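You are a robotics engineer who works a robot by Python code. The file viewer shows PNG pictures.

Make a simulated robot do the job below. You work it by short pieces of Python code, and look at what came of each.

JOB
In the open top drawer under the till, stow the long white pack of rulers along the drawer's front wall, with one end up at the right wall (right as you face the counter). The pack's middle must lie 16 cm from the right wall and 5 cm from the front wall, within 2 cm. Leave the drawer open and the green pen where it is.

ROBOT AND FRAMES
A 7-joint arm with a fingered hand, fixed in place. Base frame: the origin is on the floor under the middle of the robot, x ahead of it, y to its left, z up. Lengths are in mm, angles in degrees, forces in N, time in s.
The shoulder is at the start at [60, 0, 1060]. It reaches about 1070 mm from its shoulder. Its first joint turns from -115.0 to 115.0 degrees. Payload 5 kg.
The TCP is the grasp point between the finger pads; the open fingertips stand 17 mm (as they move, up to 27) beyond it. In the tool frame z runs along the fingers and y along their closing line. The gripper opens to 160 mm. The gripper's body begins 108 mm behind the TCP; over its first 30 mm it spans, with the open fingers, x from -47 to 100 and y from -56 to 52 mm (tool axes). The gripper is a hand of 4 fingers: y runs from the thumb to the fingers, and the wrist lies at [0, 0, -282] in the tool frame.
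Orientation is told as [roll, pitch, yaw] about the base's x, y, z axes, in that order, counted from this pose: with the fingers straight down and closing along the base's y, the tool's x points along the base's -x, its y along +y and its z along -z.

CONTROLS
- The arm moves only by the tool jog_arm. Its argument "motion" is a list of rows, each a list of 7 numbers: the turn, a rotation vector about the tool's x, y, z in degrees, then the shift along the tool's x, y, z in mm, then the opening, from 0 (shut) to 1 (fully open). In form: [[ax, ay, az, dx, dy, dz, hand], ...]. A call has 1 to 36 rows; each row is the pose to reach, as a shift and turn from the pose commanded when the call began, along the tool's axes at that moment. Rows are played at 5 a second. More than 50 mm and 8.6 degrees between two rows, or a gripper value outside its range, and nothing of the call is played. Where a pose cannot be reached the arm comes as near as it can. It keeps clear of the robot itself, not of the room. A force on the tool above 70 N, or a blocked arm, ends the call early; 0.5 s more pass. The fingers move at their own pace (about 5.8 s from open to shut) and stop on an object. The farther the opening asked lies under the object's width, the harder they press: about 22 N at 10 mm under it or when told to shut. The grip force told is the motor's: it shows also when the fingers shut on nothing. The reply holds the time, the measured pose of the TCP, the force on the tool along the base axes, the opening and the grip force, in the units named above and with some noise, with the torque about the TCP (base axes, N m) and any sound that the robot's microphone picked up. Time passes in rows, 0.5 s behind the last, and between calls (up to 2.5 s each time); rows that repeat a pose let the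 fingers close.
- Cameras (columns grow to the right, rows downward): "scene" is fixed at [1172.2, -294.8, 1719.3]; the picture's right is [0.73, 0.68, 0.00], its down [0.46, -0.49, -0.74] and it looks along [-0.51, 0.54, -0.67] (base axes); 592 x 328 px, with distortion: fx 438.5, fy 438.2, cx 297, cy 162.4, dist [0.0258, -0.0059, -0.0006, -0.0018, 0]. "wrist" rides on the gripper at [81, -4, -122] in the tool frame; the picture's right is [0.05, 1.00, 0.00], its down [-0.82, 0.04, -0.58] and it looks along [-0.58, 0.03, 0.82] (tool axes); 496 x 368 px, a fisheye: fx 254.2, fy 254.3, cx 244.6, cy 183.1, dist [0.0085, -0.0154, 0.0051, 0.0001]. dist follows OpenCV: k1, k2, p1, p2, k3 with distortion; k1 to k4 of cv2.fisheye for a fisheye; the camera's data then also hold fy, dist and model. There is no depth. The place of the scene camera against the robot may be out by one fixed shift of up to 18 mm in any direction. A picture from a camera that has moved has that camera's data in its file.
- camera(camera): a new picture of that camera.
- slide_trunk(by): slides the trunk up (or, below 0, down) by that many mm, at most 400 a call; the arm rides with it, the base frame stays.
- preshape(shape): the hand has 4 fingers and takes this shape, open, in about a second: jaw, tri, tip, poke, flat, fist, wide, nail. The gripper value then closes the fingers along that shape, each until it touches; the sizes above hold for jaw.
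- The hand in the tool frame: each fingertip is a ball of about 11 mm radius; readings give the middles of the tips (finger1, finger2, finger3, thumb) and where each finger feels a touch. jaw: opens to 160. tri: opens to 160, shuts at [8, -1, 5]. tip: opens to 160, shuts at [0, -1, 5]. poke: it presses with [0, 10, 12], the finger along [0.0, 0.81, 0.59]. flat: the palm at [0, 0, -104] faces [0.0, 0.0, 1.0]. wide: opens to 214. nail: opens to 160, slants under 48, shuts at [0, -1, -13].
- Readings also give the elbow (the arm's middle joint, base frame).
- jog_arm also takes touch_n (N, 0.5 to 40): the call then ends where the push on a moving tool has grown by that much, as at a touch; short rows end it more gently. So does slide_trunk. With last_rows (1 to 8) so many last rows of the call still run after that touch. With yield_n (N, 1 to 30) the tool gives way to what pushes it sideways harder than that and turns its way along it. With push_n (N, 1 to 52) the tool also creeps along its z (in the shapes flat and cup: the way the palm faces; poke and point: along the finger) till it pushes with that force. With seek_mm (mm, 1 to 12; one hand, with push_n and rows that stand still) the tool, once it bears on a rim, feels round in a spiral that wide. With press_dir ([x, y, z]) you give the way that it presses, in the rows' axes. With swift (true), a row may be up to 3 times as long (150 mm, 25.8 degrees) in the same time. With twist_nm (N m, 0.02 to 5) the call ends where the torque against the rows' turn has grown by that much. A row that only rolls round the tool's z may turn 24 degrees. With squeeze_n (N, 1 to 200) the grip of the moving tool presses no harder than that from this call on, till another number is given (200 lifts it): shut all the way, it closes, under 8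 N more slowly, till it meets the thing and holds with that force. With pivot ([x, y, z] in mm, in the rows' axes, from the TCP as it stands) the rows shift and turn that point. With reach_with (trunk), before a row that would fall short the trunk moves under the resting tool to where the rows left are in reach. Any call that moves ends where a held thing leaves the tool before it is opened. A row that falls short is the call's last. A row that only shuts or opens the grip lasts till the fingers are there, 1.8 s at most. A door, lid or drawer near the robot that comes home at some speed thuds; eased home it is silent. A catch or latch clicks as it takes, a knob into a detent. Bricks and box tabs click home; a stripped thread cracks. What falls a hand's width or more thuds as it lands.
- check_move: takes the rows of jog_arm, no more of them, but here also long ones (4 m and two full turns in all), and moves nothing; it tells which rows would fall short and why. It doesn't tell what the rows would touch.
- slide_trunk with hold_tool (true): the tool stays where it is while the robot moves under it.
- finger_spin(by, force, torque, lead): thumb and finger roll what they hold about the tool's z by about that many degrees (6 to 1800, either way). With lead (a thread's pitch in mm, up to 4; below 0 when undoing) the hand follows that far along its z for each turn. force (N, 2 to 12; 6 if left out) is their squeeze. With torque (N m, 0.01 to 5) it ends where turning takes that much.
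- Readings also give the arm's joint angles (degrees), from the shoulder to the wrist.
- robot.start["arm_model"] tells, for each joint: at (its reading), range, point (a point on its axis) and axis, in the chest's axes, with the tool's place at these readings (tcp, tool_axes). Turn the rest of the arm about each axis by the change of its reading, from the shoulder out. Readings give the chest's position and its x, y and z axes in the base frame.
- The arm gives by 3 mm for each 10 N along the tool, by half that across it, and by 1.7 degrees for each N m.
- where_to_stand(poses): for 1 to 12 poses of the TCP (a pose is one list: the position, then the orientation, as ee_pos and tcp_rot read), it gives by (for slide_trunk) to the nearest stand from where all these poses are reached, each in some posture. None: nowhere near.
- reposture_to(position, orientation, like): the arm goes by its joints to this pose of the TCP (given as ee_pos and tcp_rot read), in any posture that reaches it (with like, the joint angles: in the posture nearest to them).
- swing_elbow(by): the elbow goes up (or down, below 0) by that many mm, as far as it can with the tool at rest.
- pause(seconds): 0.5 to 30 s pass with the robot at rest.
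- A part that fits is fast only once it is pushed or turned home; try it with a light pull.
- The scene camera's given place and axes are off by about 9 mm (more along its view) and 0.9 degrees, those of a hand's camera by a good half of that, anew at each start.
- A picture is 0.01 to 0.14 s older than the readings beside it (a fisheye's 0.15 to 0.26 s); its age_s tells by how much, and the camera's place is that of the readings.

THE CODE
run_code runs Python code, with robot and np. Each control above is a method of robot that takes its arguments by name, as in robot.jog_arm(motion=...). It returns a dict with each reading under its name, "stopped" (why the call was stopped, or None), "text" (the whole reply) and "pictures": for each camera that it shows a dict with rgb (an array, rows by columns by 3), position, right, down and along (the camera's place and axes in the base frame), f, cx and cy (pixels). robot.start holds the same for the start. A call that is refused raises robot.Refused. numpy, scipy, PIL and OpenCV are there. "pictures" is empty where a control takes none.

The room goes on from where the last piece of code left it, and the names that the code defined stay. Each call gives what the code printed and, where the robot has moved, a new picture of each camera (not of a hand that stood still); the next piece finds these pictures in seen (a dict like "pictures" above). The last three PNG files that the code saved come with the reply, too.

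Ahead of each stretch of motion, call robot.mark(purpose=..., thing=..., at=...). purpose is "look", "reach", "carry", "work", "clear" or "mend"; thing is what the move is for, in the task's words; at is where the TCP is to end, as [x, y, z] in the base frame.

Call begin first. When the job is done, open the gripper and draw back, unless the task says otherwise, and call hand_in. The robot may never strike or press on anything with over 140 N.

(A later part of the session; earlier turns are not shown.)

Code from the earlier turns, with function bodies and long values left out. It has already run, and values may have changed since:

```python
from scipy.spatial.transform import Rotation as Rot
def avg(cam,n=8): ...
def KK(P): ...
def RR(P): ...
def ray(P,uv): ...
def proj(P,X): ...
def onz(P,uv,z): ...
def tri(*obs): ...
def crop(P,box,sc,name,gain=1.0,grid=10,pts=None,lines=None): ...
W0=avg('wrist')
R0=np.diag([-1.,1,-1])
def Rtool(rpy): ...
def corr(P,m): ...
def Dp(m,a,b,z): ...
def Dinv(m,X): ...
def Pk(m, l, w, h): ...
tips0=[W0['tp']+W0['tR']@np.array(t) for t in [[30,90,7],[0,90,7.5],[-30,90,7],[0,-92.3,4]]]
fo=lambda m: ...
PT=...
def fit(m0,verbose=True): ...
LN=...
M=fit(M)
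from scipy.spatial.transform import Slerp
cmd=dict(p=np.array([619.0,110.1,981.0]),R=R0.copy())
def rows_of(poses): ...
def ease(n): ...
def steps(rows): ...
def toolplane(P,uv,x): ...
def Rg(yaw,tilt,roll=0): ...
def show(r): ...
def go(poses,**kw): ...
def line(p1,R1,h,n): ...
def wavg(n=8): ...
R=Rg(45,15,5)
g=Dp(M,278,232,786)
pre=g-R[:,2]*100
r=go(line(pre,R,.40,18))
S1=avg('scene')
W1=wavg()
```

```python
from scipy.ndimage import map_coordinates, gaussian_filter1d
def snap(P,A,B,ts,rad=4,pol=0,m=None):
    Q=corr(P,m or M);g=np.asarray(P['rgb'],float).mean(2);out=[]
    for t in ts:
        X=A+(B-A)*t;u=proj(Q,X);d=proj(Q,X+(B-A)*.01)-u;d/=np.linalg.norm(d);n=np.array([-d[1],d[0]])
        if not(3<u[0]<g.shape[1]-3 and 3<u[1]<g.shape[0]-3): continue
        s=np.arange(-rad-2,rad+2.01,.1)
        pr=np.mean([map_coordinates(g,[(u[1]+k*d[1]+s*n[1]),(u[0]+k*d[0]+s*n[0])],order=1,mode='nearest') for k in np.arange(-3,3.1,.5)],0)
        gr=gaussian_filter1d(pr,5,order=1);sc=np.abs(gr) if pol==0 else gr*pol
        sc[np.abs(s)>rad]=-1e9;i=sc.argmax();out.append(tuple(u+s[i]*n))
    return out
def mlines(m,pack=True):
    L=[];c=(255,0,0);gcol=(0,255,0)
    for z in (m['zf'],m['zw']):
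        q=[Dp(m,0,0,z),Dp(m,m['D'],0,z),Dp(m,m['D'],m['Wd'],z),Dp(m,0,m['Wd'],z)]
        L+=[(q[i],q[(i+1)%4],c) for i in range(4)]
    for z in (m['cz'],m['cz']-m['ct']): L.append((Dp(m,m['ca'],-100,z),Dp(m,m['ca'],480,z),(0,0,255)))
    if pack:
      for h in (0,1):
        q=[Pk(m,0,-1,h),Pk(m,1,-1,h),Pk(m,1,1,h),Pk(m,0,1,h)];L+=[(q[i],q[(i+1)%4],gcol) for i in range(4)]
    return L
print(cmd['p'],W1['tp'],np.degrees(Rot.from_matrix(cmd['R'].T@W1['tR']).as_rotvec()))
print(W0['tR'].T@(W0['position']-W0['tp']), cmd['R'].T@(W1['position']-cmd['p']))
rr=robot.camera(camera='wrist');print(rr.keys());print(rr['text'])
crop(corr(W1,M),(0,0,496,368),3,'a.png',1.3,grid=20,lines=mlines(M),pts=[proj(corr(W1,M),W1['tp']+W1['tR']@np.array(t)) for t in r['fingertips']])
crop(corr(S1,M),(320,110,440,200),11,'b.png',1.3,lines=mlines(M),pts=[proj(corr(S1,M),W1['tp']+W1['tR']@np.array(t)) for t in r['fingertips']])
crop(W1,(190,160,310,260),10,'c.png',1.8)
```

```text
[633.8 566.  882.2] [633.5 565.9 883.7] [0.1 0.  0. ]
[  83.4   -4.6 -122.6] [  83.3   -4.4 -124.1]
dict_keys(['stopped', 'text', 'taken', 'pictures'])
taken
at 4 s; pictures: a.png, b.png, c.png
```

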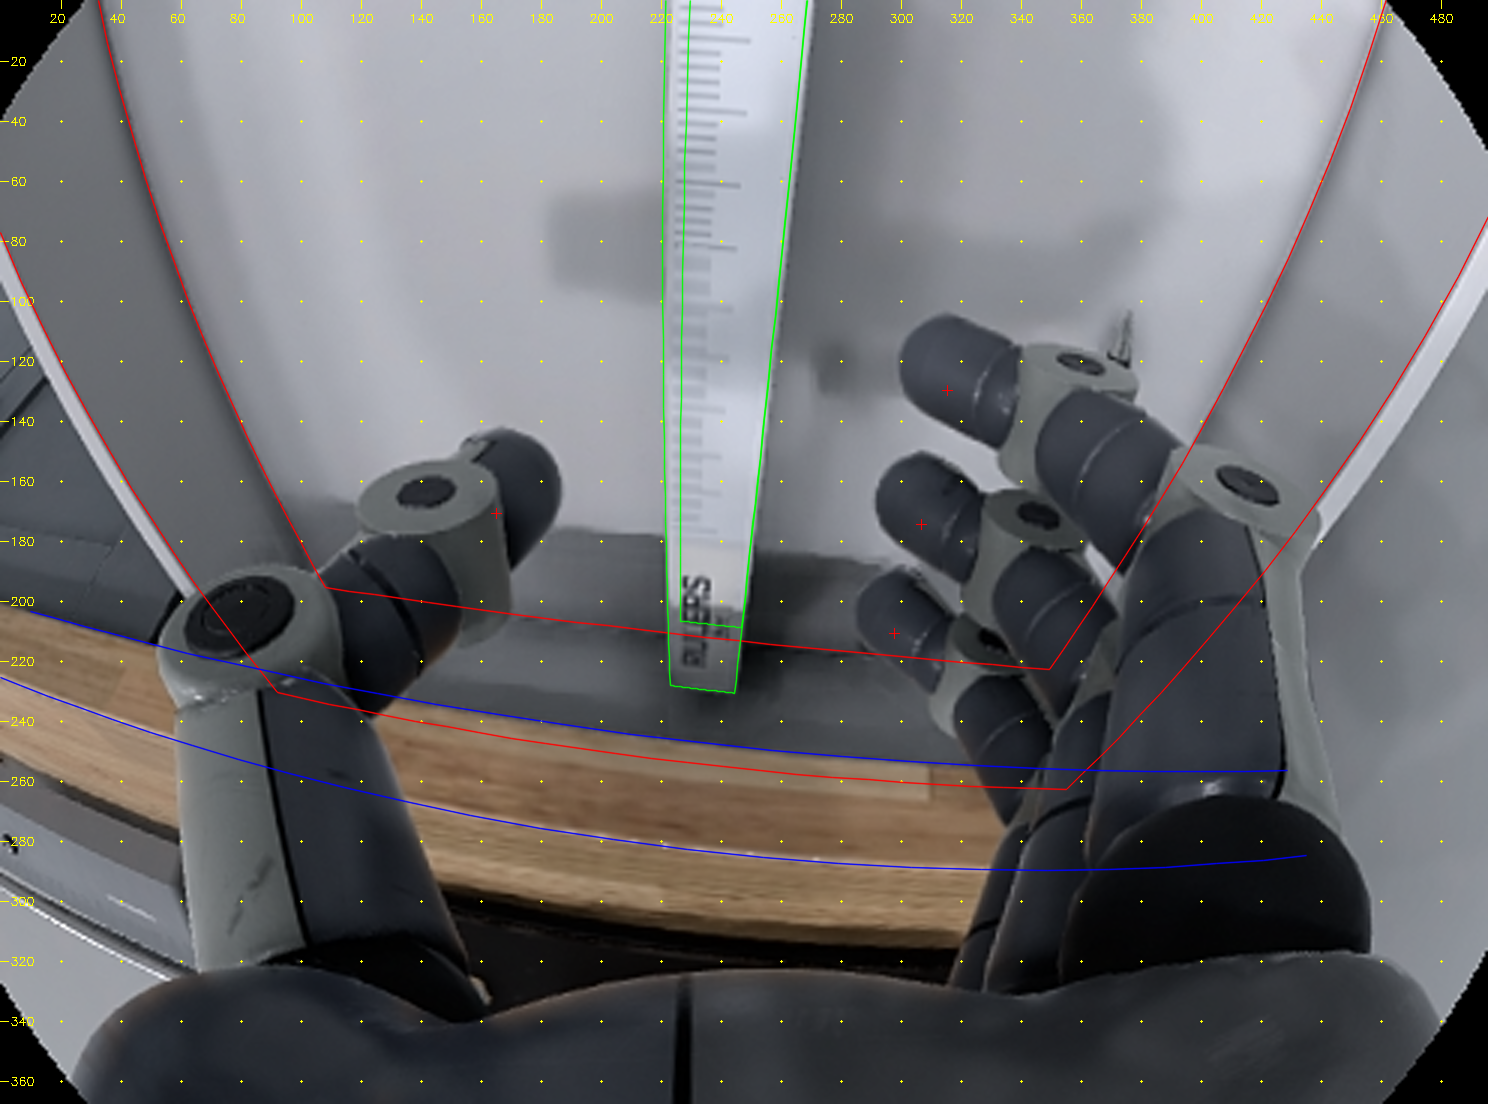

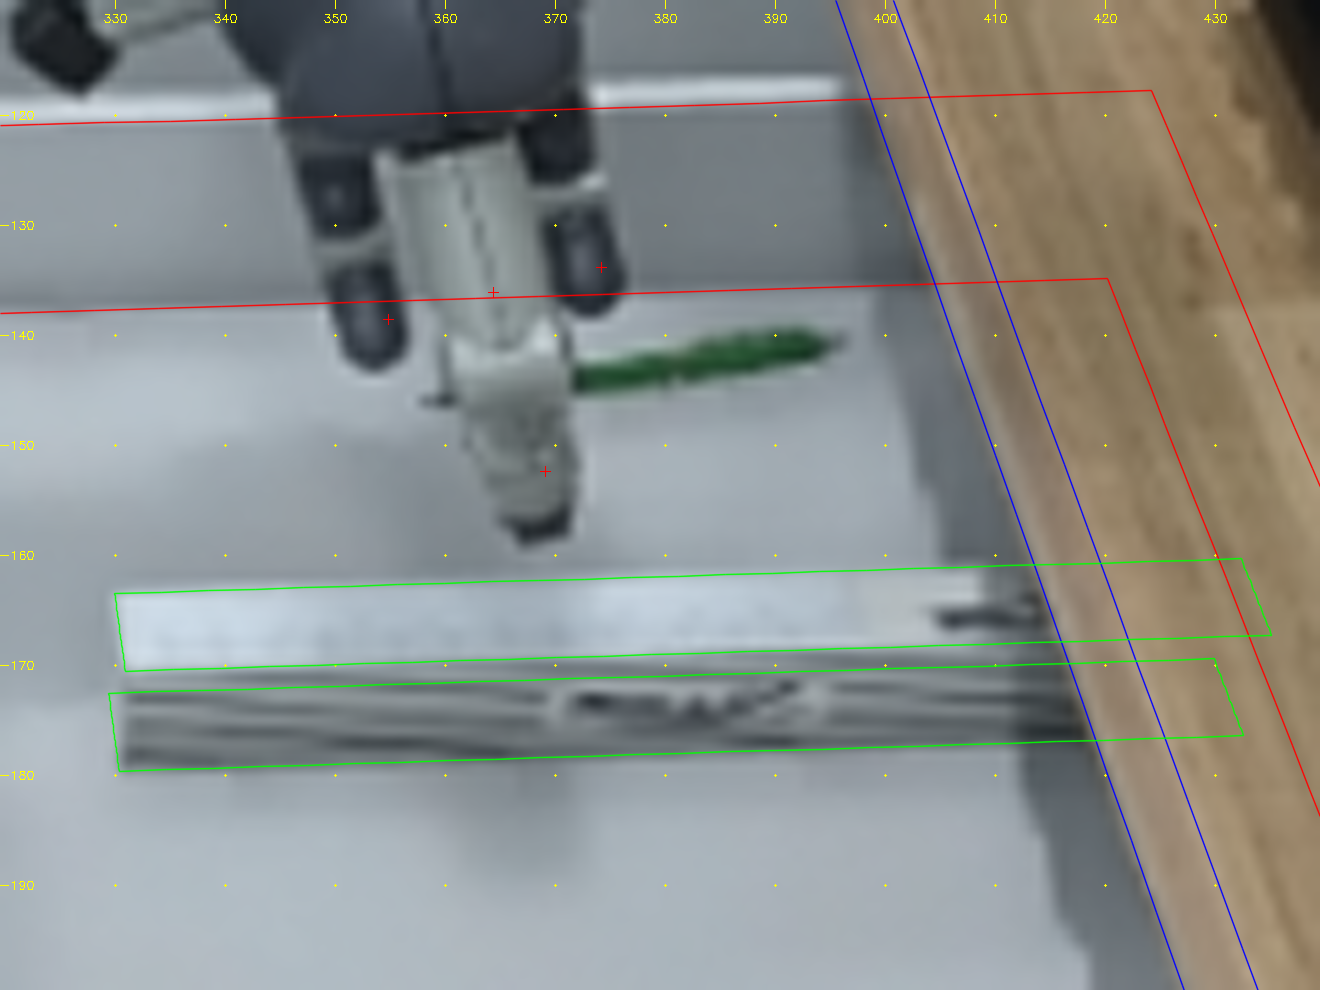

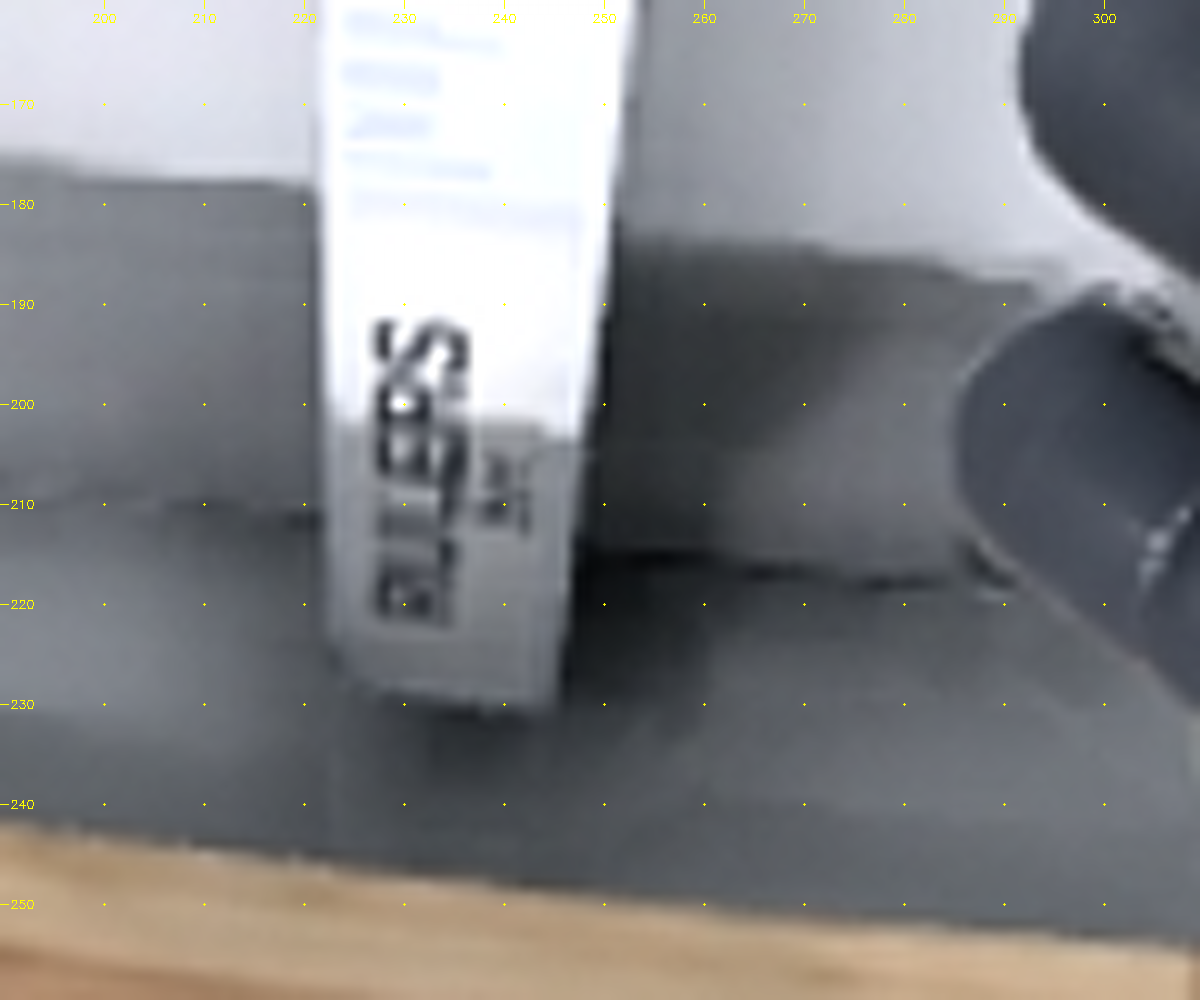

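```python
tp1=(cmd['p']+np.array(r['ee_pos']))/2
print([robot.camera(camera='wrist')['pictures']['wrist']['position'] for _ in range(3)], r['pictures'].keys(), seen['wrist']['position'])
camoff=np.array([83.35,-4.5,-123.3])
W1['tp']=tp1;W1['position']=tp1+W1['tR']@camoff;W0['position']=W0['tp']+W0['tR']@camoff
tips1=[tp1+W1['tR']@np.array(t) for t in r['fingertips']]
for i,uv in enumerate([(317.5,122.3),(307.5,166.3),(299.3,203.3),(168,161.5)]):
    PT.append((W1,uv,lambda m,i=i:tips1[i],1.3))
PT+=[(S1,(353.4,139.6),lambda m:tips1[0],.5),(S1,(372.9,134.8),lambda m:tips1[2],.5),
     (W1,(245.1,231),lambda m:Pk(m,1,1,1),.6),(W1,(222.7,228.3),lambda m:Pk(m,1,-1,1),.8)]
def addl(P,fn,ts,s=.7,**kw):
    A,B=fn(M);u=snap(P,A,B,ts,**kw);print(np.array(u).round(1).tolist());LN.append((P,u,fn,s))
addl(W1,lambda m:(Pk(m,0,1,1),Pk(m,1,1,1)),[.25,.5,.75])
addl(W1,lambda m:(Pk(m,0,-1,1),Pk(m,1,-1,1)),[.25,.5,.8],rad=2.5)
addl(W1,lambda m:(Dp(m,0,0,m['zw']),Dp(m,480,0,m['zw'])),[.56,.65,.78],rad=2.5)
addl(W1,lambda m:(Dp(m,0,m['Wd'],m['zw']),Dp(m,480,m['Wd'],m['zw'])),[.48,.53,.59],rad=4)
addl(W1,lambda m:(Dp(m,0,0,m['zf']),Dp(m,480,0,m['zf'])),[.45,.6,.8],rad=3,s=1)
addl(W1,lambda m:(Dp(m,0,m['Wd'],m['zf']),Dp(m,480,m['Wd'],m['zf'])),[.52,.62],rad=4,s=1.2)
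addl(W1,lambda m:(Dp(m,m['ca'],0,m['cz']-m['ct']),Dp(m,m['ca'],400,m['cz']-m['ct'])),[0,.4,.55,.72],rad=4)
LN.append((W1,[(220,211.7),(255,215.2),(280,217.8)],lambda m:(Dp(m,m['D'],0,m['zf']),Dp(m,m['D'],300,m['zf'])),.7))
M=fit(M)
for n,uv,x in [('thumb pip',(79,205),13),('thumb pip edge',(52.5,215),13),('thumb dip',(141.5,163.3),12),('edge',(118.5,168),12),('f1 pip',(415.5,161.3),42),('f1 dip',(359.5,120.5),41)]:
    print(n,toolplane(W1,uv,x))
```

```text
[array([551.3, 489.4, 980.6]), array([551.3, 489.4, 980.6]), array([551.3, 489.4, 980.6])] dict_keys([]) [551.3 489.4 980.6]
[[262.6, 75.1], [254.3, 150.1], [248.5, 198.9]]
[[222.2, 71.6], [221.8, 146.6], [222.1, 203.6]]
[[24.1, 130.2], [39.8, 158.1], [61.1, 191.1]]
[[458.9, 139.2], [445.6, 158.6], [432.0, 180.7]]
[[47.8, 55.8], [64.6, 104.7], [87.5, 157.0]]
[[418.2, 107.9], [400.9, 140.2]]
[[50.7, 214.8], [160.1, 237.8], [215.7, 245.3], [281.6, 252.4]]
ox=629.6±0.8, oy=217.1±0.8, yaw=45.1±0.2, zf=759.2±1.1, zw=834.3±0.9, Wd=425.8±1.4, tw=12.2±0.6, tp=17.8±0.6, pe=41.8±0.6, pzt=863.5±1.3, pzb=725.4±2.1, D=486.1±2.2, ca=380.3±2.2, cz=909.8±2.2, ct=38.8±1.7, pa=149.5±1.0, pb=235.1±0.8, pyaw=-0.1±0.2, PL=321.5±1.9, PW=32.3±0.5, PH=39.4±0.8, sx=-0.8±3.3, sy=-13.6±2.8, sz=4.4±4.6, srx=-0.4±0.1, sry=0.1±0.2, srz=-0.2±0.2, wx=-4.9±0.7, wy=1.3±0.5, wz=-3.8±1.0, wrx=-0.5±0.1, wry=0.3±0.2, wrz=-0.2±0.1, ha=-68.1±1.3, hb=114.1±2.4, hz=792.9±4.3
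[-0.6  0.3 -0.8  0.4 -0.4  0.6  0.6 -1.  -0.3 -0.3 -0.  -0.2 -0.3  0.3
 -0.5  0.1 -0.6  0.4 -0.1  0.4  0.9  0.5 -0.  -0.8 -0.6  0.4  0.5 -0.4
 -0.3 -0.1 -0.   0.5 -0.5 -0.1  1.4  0.2  0.9 -0.5 -0.   0.  -0.   0.1
 -0.1  0.2 -0.2 -1.   0.1 -0.   0.1  0.1 -0.4  1.4  0.4 -0.2 -0.7 -1.7
 -0.5 -0.2  0.7  0.2  0.1  0.2  0.1  0.9  0.6  0.1 -0.1  0.2 -0.5 -0.1
  0.5  0.2 -0.6  0.6  0.2  0.2  0.9  0.2 -0.1 -0.1 -0.2  0.3  0.1  1.
 -1.1 -0.1 -1.   0.4  0.1  0.4 -0.5 -0.3  0.2  0.4 -0.  -0.3  0.3 -0.7
 -0.7  0.9 -1.1 -0.7 -0.   0.1  0.5  0.6 -0.7 -0.1  0.7  0.3 -0.1 -0.5
  0.2  0.   0.1 -0.4 -0.1  0.7 -0.1  0.   0.3  0.3  0.5 -2.4 -0.6 -0.3
 -0.1  0.3  0.5  0.1  0.5 -0.4 -0.   0.5 -0.   0. ]
thumb pip [ 13.  -70.5 -55.1]
thumb pip edge [ 13.  -81.2 -63.1]
thumb dip [ 12.  -52.4 -17.9]
edge [ 12.  -63.9 -23.1]
f1 pip [ 42.   65.1 -55.7]
f1 dip [ 41.   57.5 -14.9]
at 4 s; pictures: none, as the robot has not moved
```

```python
R=Rg(M['yaw']+M['pyaw'],15.5,5);g=Dp(M,280,235.6,790)
print([ (g+R@np.array(t))[2]-11-M['zf'] for t in [[30,38,6],[0,38,6],[-30,38,6],[0,-40,4]]])
poses=line(g,R,.34,8)
c=robot.check_move(motion=rows_of(poses));print(c['text'])
if 'every row is in reach' in c['text']:
    robot.mark(purpose='reach',thing='long white pack of rulers',at=[float(x) for x in g])
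    r=go(poses)
    if r['stopped'] is None and np.linalg.norm(r['ft_force'])<4 and np.linalg.norm(np.array(r['ee_pos'])-g)<4:
        r=go([(g,R,0.0)]*2)
S2=avg('scene');W2=wavg()
crop(corr(W2,M),(0,0,496,368),3,'a.png',1.3,grid=20,lines=mlines(M))
crop(corr(S2,M),(310,110,440,200),11,'b.png',1.3)
```

```text
[np.float64(2.751474322086551), np.float64(10.738117923360733), np.float64(18.724761524635028), np.float64(19.45619295449046)]
every row is in reach
fingertips at the last pose, as now bent (base frame): [[612.0, 591.0, 772.0], [632.0, 612.0, 780.0], [652.0, 633.0, 788.0], [693.0, 551.0, 790.0]]
steps (np.float64(17.85527430705622), np.float64(0.0914833494270404))
t: 6.2
ee_pos: [661.6, 581.1, 790.7]
tcp_rot: [-5.2, -15.3, 46.3]
ft_force: [-1.0, 0.5, 1.0]
ft_torque: [-0.02, 0.1, 0.02]
finger_gap: 54.0
grip_force: 0.1
shape: jaw
fingertips: [[29.3, 38.5, 6.9], [0.4, 38.3, 7.4], [-29.7, 37.5, 7.3], [-0.4, -40.1, 3.9]]
touch: [[36.6, 38.2, 19.9], -, -, -]
joint angles: [-40.9, 70.9, 14.5, 38.9, -40.1, 66.5, -100.0]
elbow: [341.8, 253.1, 1151.9]
joints allow a turn about the tool's z of: [290.0, -70.0]
trunk travel left (down, up): [-669.0, 321.0]
chest position: [0.2, -0.3, 1060.0]
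chest axes: [[1.0, 0.0, 0.0], [0.0, 1.0, -0.0002], [0.0, 0.0002, 1.0]]
steps (np.float64(0.0), np.float64(3.2052996159761388e-15))
t: 8.0
ee_pos: [660.6, 581.5, 788.1]
tcp_rot: [-5.2, -15.4, 46.3]
ft_force: [0.4, -1.4, -0.2]
mean force: [0.02, -0.08, 0.27]
ft_torque: [-0.01, 0.04, 0.06]
finger_gap: 30.5
grip_force: 21.8
shape: jaw
fingertips: [[29.9, 26.1, 5.9], [-0.2, 25.5, 5.9], [-29.1, 25.2, 6.4], [0.4, -25.5, 3.3]]
touch: [[29.5, 17.5, 5.8], [-0.1, 16.9, 7.1], [-29.6, 17.3, 5.8], [0.0, -16.1, 2.7]]
joint angles: [-40.9, 70.9, 14.5, 39.0, -40.1, 66.3, -99.9]
elbow: [341.0, 254.4, 1148.8]
joints allow a turn about the tool's z of: [290.0, -70.0]
trunk travel left (down, up): [-669.0, 321.0]
chest position: [0.3, -0.2, 1059.9]
chest axes: [[1.0, 0.0, -0.0001], [0.0, 1.0, -0.0003], [0.0001, 0.0003, 1.0]]
at 8 s; pictures: scene, wrist, a.png, b.png
```

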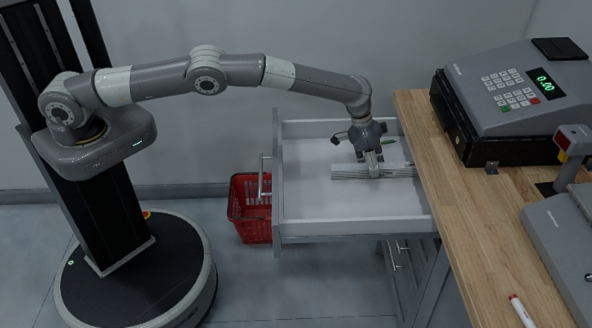

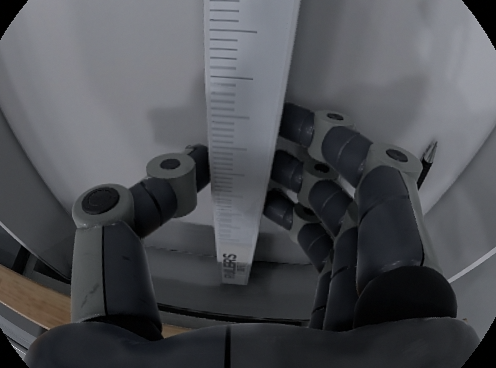

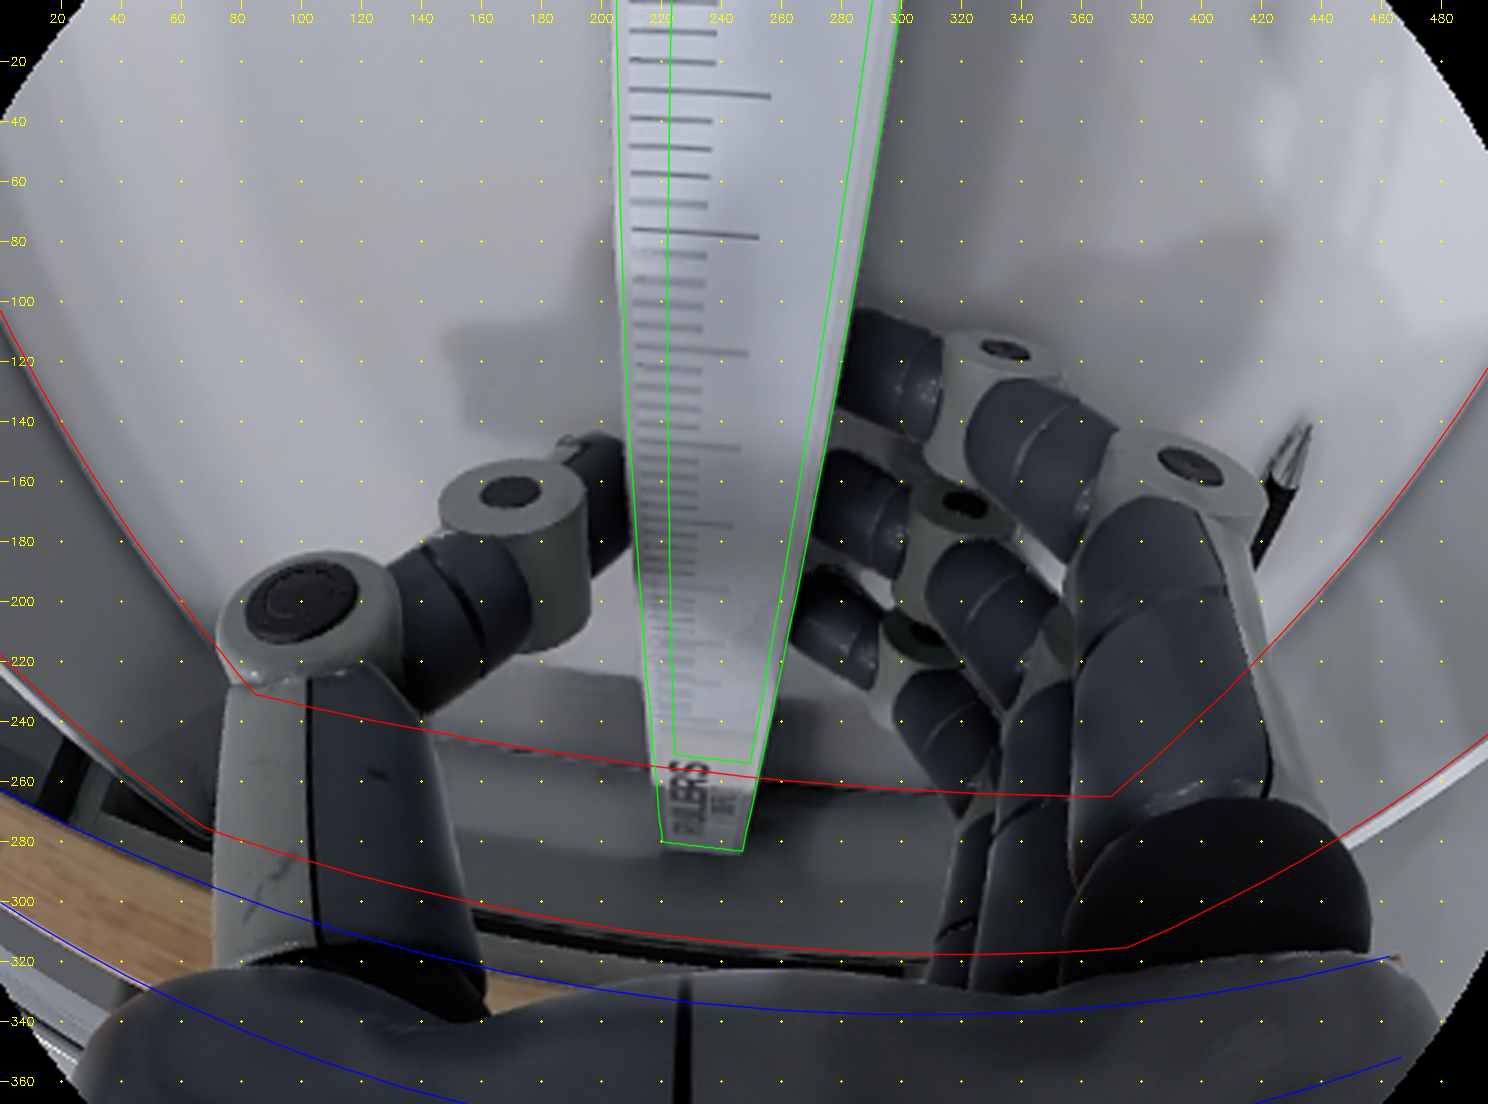

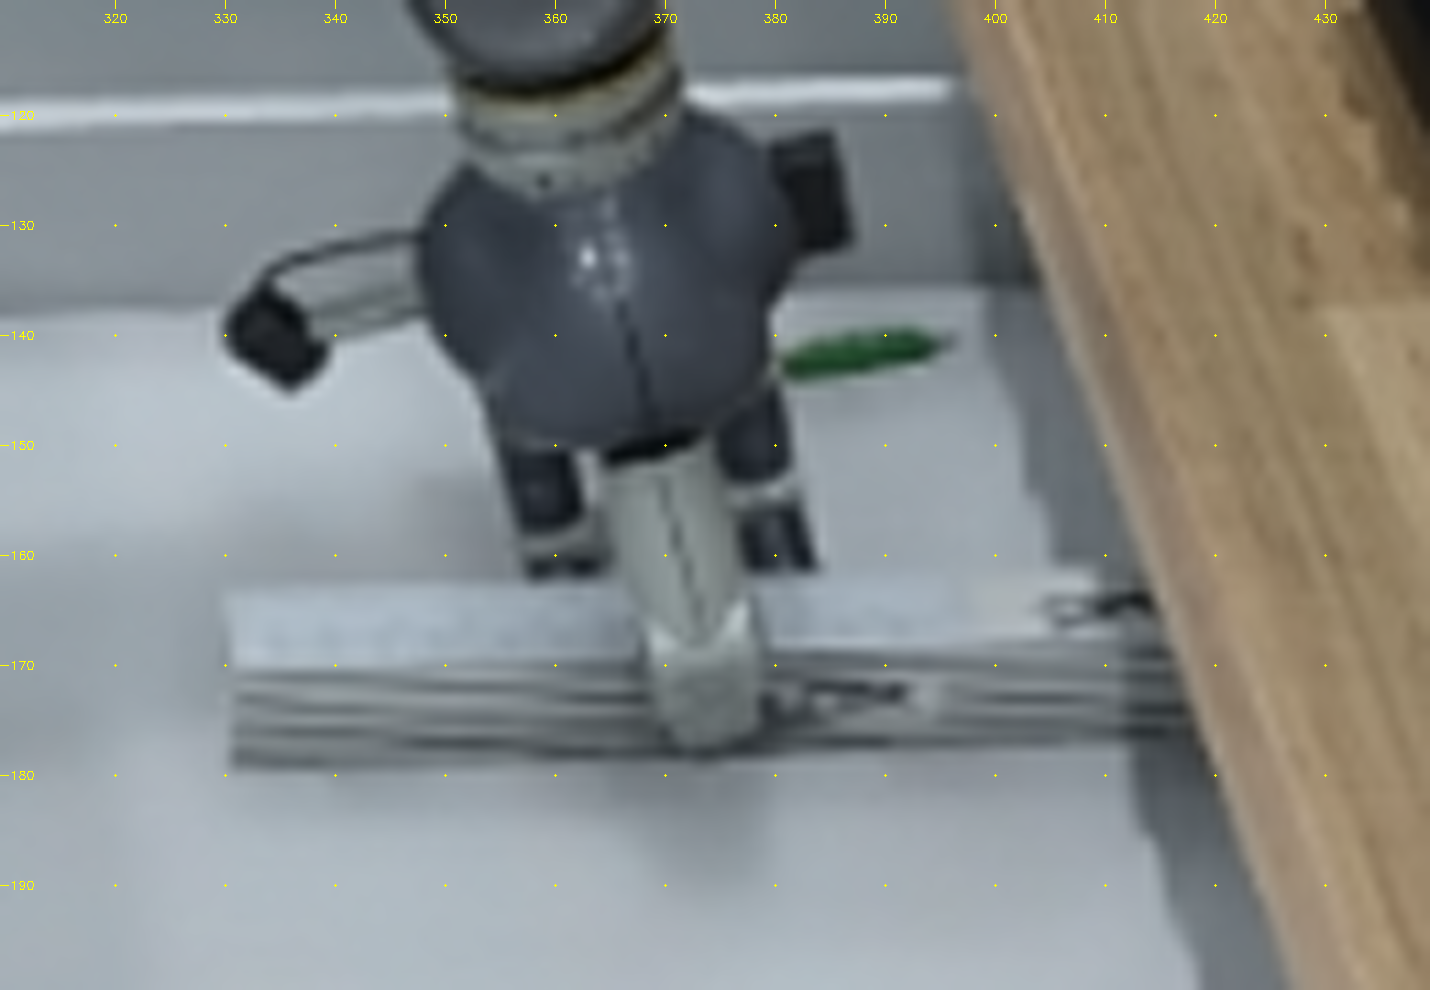

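```python
W2['tp']=W2['position']-W2['tR']@camoff;print(W2['tp'],cmd['p'])
for n,uv,x in [('thumb pip',(100.3,200.3),13),('thumb pip edge',(71.5,211),13),('thumb dip',(169.8,163.7),12),('edge',(146,168),12),('f1 pip',(396,155),42),('f1 dip',(334.7,116),41)]:
    print(n,toolplane(W2,uv,x))
def Rpack(th,tau): return Rot.from_euler('ZX',[M['yaw']+th,-tau],degrees=True).as_matrix()
pc=Pk(M,.5,0,.5);Rp=Rpack(M['pyaw'],0)
gp=Rp.T@(cmd['p']-pc);gR=Rp.T@cmd['R'];print('tcp in pack',gp)
half=np.array([M['PL'],33.5,40])/2
corn=np.array([[i,j,k] for i in(-1,1) for j in(-1,1) for k in(-1,1)])*half
def hand_for(a,b,lift,th,tau):
    Rp=Rpack(th,tau);z=M['zf']+lift-(corn@Rp.T)[:,2].min()
    c=Dp(M,a,b,z);return c+Rp@gp,Rp@gR,np.array([Dinv(M,c+Rp@q) for q in corn])
def thumb(op=0): # op: extra opening of the thumb tip in mm
    J=np.array([[0,-25.5-op,3.5],[0,-37-.82*op,-17.5],[0,-63-.4*op,-51],[0,-40,-112]]);rad=[12,13,15,17]
    return [(J[i]+(J[i+1]-J[i])*t,rad[i]+(rad[i+1]-rad[i])*t) for i in range(3) for t in np.linspace(0,1,15)]+[(np.array([x,-45,z]),13) for x in(-35,35) for z in (-110,-140)]
def clear_front(p,R,op=0):
    best=1e9
    for q,rd in thumb(op):
        a,b,z=Dinv(M,p+R@q)
        for a0,z0 in [(0,M['zw']),(-M['tw'],M['pzt'])]:
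            d=(np.hypot(max(a-a0,0),z-z0) if z>z0 else a-a0)-rd;best=min(best,d)
    return best
for tau in (8,12,15,18,21):
    for af in (50,54,58):
        t=np.radians(tau);ac=af+half[1]-half[1]*np.cos(t)+half[2]*np.sin(t)
        p,R,C=hand_for(ac,163,0,-90,tau)
        print(tau,af,'clear',[round(clear_front(p,R,o),1) for o in (0,6,12)],'thumb',Dinv(M,p+R@[0,-25.5,3.5])-[0,0,M['zf']],'f1 floor',[round((p+R@[30,26+o,6.5])[2]-M['zf']-12.5,1) for o in (0,6,12)])
```

```text
[662.6 582.  790. ] [660.4 581.7 790. ]
thumb pip [ 13.  -61.1 -50.9]
thumb pip edge [ 13.  -72.3 -59.3]
thumb dip [ 12.  -36.8 -17.4]
edge [ 12.  -48.4 -22.3]
f1 pip [ 42.   57.2 -52.2]
f1 dip [ 41.   44.4 -12.8]
tcp in pack [-30.3   0.8  11.1]
8 50 clear [np.float64(-1.0), np.float64(-3.6), np.float64(-6.5)] thumb [ 29.7 192.3  35.5] f1 floor [np.float64(0.8), np.float64(-0.6), np.float64(-1.9)]
8 54 clear [np.float64(2.5), np.float64(0.0), np.float64(-2.7)] thumb [ 33.7 192.3  35.5] f1 floor [np.float64(0.8), np.float64(-0.6), np.float64(-1.9)]
8 58 clear [np.float64(6.0), np.float64(3.6), np.float64(0.9)] thumb [ 37.7 192.3  35.5] f1 floor [np.float64(0.8), np.float64(-0.6), np.float64(-1.9)]
12 50 clear [np.float64(5.7), np.float64(3.0), np.float64(0.1)] thumb [ 32.3 192.3  38. ] f1 floor [np.float64(-0.0), np.float64(-1.8), np.float64(-3.5)]
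12 54 clear [np.float64(9.4), np.float64(6.8), np.float64(3.9)] thumb [ 36.3 192.3  38. ] f1 floor [np.float64(-0.0), np.float64(-1.8), np.float64(-3.5)]
12 58 clear [np.float64(13.0), np.float64(10.5), np.float64(7.6)] thumb [ 40.3 192.3  38. ] f1 floor [np.float64(-0.0), np.float64(-1.8), np.float64(-3.5)]
15 50 clear [np.float64(10.7), np.float64(8.0), np.float64(4.9)] thumb [ 34.3 192.3  39.7] f1 floor [np.float64(-0.6), np.float64(-2.7), np.float64(-4.7)]
15 54 clear [np.float64(14.4), np.float64(11.7), np.float64(8.7)] thumb [ 38.3 192.3  39.7] f1 floor [np.float64(-0.6), np.float64(-2.7), np.float64(-4.7)]
15 58 clear [np.float64(18.2), np.float64(15.5), np.float64(12.6)] thumb [ 42.3 192.3  39.7] f1 floor [np.float64(-0.6), np.float64(-2.7), np.float64(-4.7)]
18 50 clear [np.float64(15.6), np.float64(12.7), np.float64(9.6)] thumb [ 36.4 192.3  41.4] f1 floor [np.float64(-1.3), np.float64(-3.6), np.float64(-6.0)]
18 54 clear [np.float64(19.4), np.float64(16.6), np.float64(13.5)] thumb [ 40.4 192.3  41.4] f1 floor [np.float64(-1.3), np.float64(-3.6), np.float64(-6.0)]
18 58 clear [np.float64(23.2), np.float64(20.5), np.float64(17.4)] thumb [ 44.4 192.3  41.4] f1 floor [np.float64(-1.3), np.float64(-3.6), np.float64(-6.0)]
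21 50 clear [np.float64(20.4), np.float64(17.4), np.float64(14.1)] thumb [ 38.6 192.3  42.9] f1 floor [np.float64(-2.0), np.float64(-4.6), np.float64(-7.2)]
21 54 clear [np.float64(24.3), np.float64(21.3), np.float64(18.1)] thumb [ 42.6 192.3  42.9] f1 floor [np.float64(-2.0), np.float64(-4.6), np.float64(-7.2)]
21 58 clear [np.float64(28.1), np.float64(25.2), np.float64(22.0)] thumb [ 46.6 192.3  42.9] f1 floor [np.float64(-2.0), np.float64(-4.6), np.float64(-7.2)]
at 8 s; pictures: none, as the robot has not moved
```

```python
ss=lambda x:(lambda t:t*t*(3-2*t))(np.clip(x,0,1))
a0,b0,_=Dinv(M,pc);N=26;poses=[];log=[]
for t in np.arange(1,N+1)/N:
    s=ss((t-.06)/.94);th=M['pyaw']+(-90-M['pyaw'])*ss((t-.15)/.85);tau=13*ss((t-.4)/.6)
    lift=22*ss(t/.2)-8*ss((t-.7)/.3)
    p,R,C=hand_for(a0+(70-a0)*s,b0+(174-b0)*ss((t-.2)/.8),lift,th,tau)
    poses.append((p,R,0.0));log.append([C[:,0].min(),C[:,0].max(),C[:,1].min(),C[:,1].max(),C[:,2].max(),clear_front(p,R)])
print(np.array(log)[1::2])
c=robot.check_move(motion=rows_of(poses));print(c['text'])
pf,Rf,_=hand_for(57,163,0,-90,13)
if 'every row is in reach' in c['text']:
    robot.mark(purpose='carry',thing='long white pack of rulers',at=[float(x) for x in pf])
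    r=go(poses)
S3=avg('scene');W3=wavg()
def boxlines(p,R):
    Rp=R@gR.T;c=p-Rp@gp;Q=[c+Rp@q for q in corn]
    return [(Q[i],Q[j],(0,255,0)) for i in range(8) for j in range(i) if bin(i^j).count('1')==1]
L=mlines(M,False)+boxlines(cmd['p'],cmd['R'])
crop(corr(W3,M),(0,0,496,368),3,'a.png',1.4,grid=20,lines=L)
crop(corr(S3,M),(250,110,370,240),9,'b.png',1.3,lines=L)
```

```text
[[149.2 470.8 217.6 251.8 806.5 212.7]
 [142.7 464.4 217.5 251.8 818.2 210.2]
 [128.  450.7 210.9 258.  821.2 196.7]
 [107.5 430.5 192.  271.4 821.2 175.5]
 [ 85.4 402.8 163.7 289.2 821.2 151.1]
 [ 65.8 366.6 130.3 308.7 821.4 125.5]
 [ 51.5 322.3  96.1 326.5 822.2 104.8]
 [ 43.5 272.   65.6 339.6 823.3  81.3]
 [ 41.1 219.7  42.  346.  824.6  62.1]
 [ 42.5 170.2  26.4 346.1 824.7  47.3]
 [ 45.4 129.   17.8 341.9 822.9  36. ]
 [ 48.1 101.   14.2 337.  820.8  29.2]
 [ 49.2  90.8  13.2 334.8 819.7  26.8]]
every row is in reach
fingertips at the last pose, as now bent (base frame): [[532.0, 447.0, 786.0], [553.0, 428.0, 794.0], [576.0, 409.0, 801.0], [519.0, 395.0, 812.0]]
steps (np.float64(12.952789491941198), np.float64(6.1808561214549105))
t: 13.5
ee_pos: [535.8, 415.1, 806.5]
tcp_rot: [-18.9, -14.8, -39.8]
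ft_force: [0.5, -0.1, -3.1]
ft_torque: [-0.01, 0.04, -0.03]
finger_gap: 30.1
grip_force: 21.6
shape: jaw
fingertips: [[29.9, 26.1, 5.9], [-0.3, 25.8, 5.5], [-29.1, 25.2, 6.4], [0.4, -24.8, 2.7]]
touch: [[30.0, 18.6, 6.1], [-0.4, 16.8, 7.0], [-29.5, 16.9, 5.9], [0.6, -16.2, 2.6]]
joint angles: [-52.0, 59.6, -8.9, 60.2, -36.1, 94.6, -27.2]
elbow: [281.8, 277.6, 1220.9]
joints allow a turn about the tool's z of: [270.0, -150.0]
trunk travel left (down, up): [-669.0, 321.0]
chest position: [0.4, -0.1, 1059.9]
chest axes: [[1.0, 0.0, -0.0002], [0.0, 1.0, -0.0004], [0.0002, 0.0004, 1.0]]
at 14 s; pictures: scene, wrist, a.png, b.png
```

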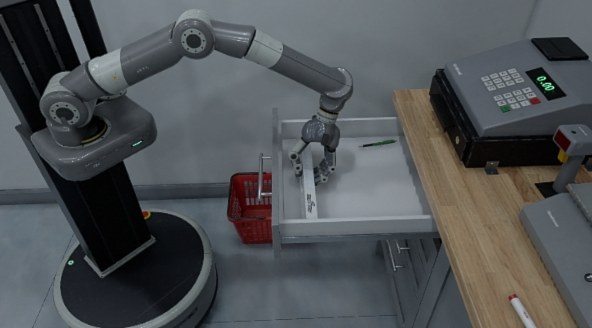

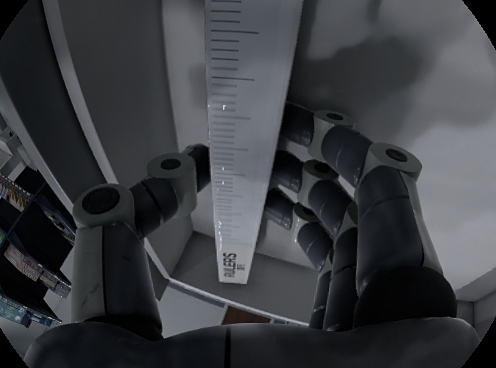

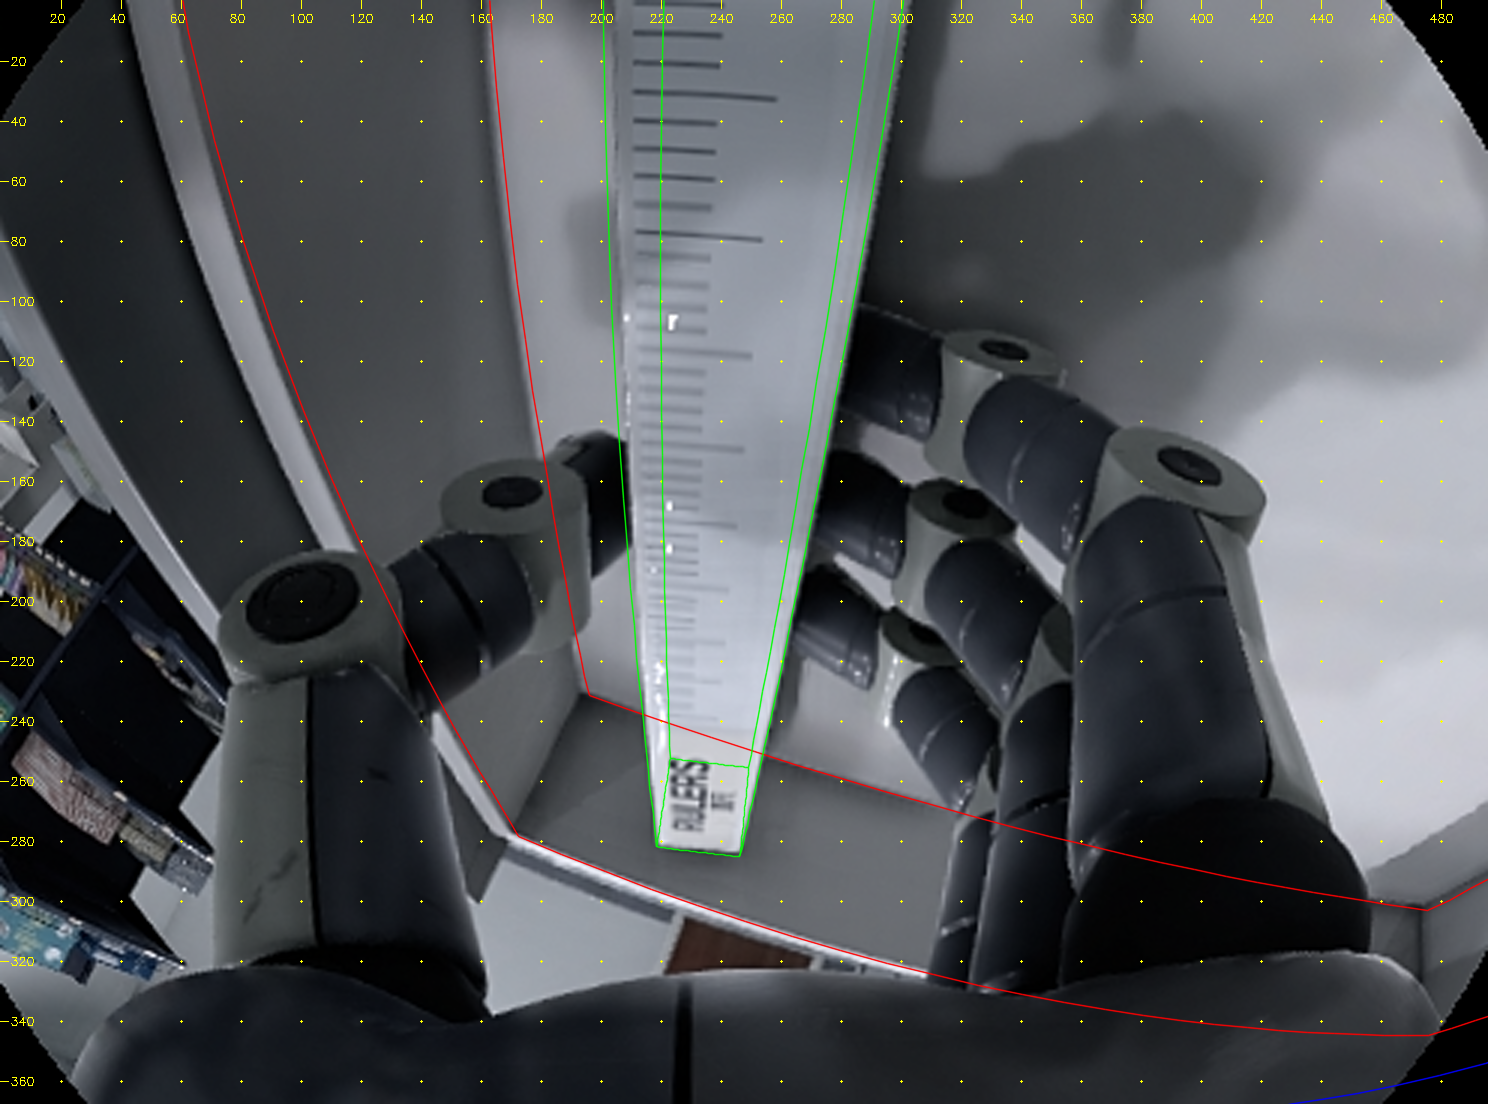

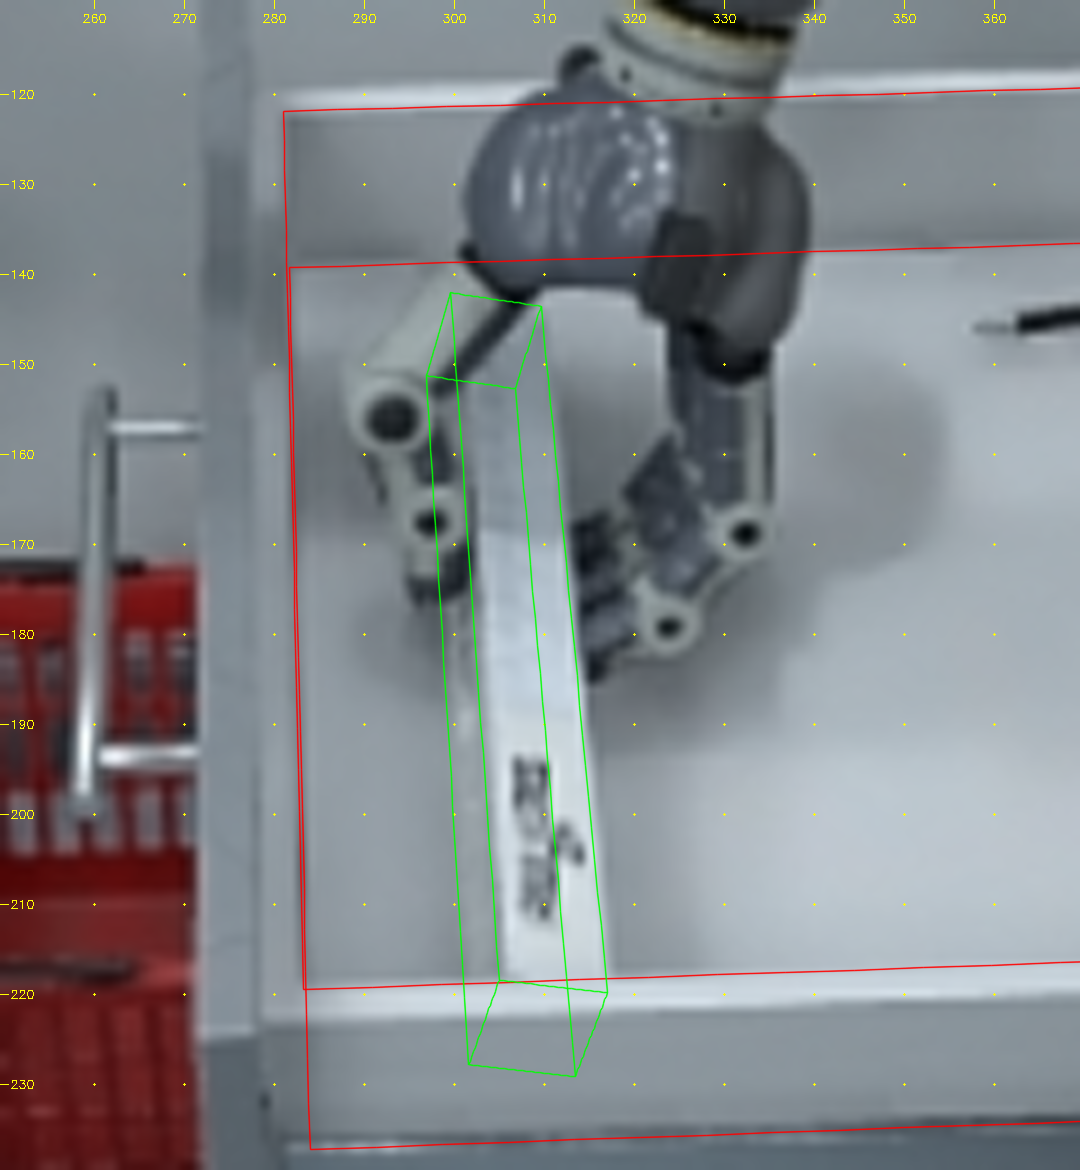

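```python
poses=[]
for t in np.arange(1,8)/7:
    s=ss(t/.8);p,R,C=hand_for(70+(55.5-70)*s,174+(162.8-174)*s,14-13.7*ss(t),-90,13-1*s);poses.append((p,R,0.0))
print(clear_front(p,R),clear_front(p,R,10))
robot.mark(purpose='carry',thing='long white pack of rulers',at=[float(x) for x in p])
r=go(poses,touch_n=5)
S4=avg('scene');W4=wavg()
L=mlines(M,False)+boxlines(cmd['p'],cmd['R'])
crop(corr(W4,M),(100,130,340,340),6,'a.png',1.7,grid=20,lines=L)
crop(corr(S4,M),(250,110,370,240),9,'b.png',1.3)
```

```text
6.764561453403918 2.1648349360662067
steps (np.float64(5.548139457103771), np.float64(0.26193513119533646))
t: 15.4
ee_pos: [533.9, 395.0, 792.8]
tcp_rot: [-17.9, -14.9, -40.2]
ft_force: [0.9, -0.4, -2.1]
ft_torque: [0.01, 0.02, 0.0]
finger_gap: 30.1
grip_force: 21.6
shape: jaw
fingertips: [[29.9, 26.1, 5.9], [-0.3, 25.8, 5.5], [-29.1, 25.2, 6.4], [0.4, -24.8, 2.7]]
touch: [[30.3, 18.2, 6.5], [0.0, 16.8, 7.1], [-30.5, 16.6, 6.8], [0.1, -15.9, 3.1]]
joint angles: [-51.3, 57.3, -8.5, 66.6, -34.2, 87.7, -24.0]
elbow: [278.1, 266.9, 1234.8]
joints allow a turn about the tool's z of: [260.0, -160.0]
trunk travel left (down, up): [-669.0, 321.0]
chest position: [0.3, -0.2, 1059.9]
chest axes: [[1.0, 0.0, -0.0001], [0.0, 1.0, -0.0003], [0.0001, 0.0003, 1.0]]
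at 15 s; pictures: scene, wrist, a.png, b.png
```

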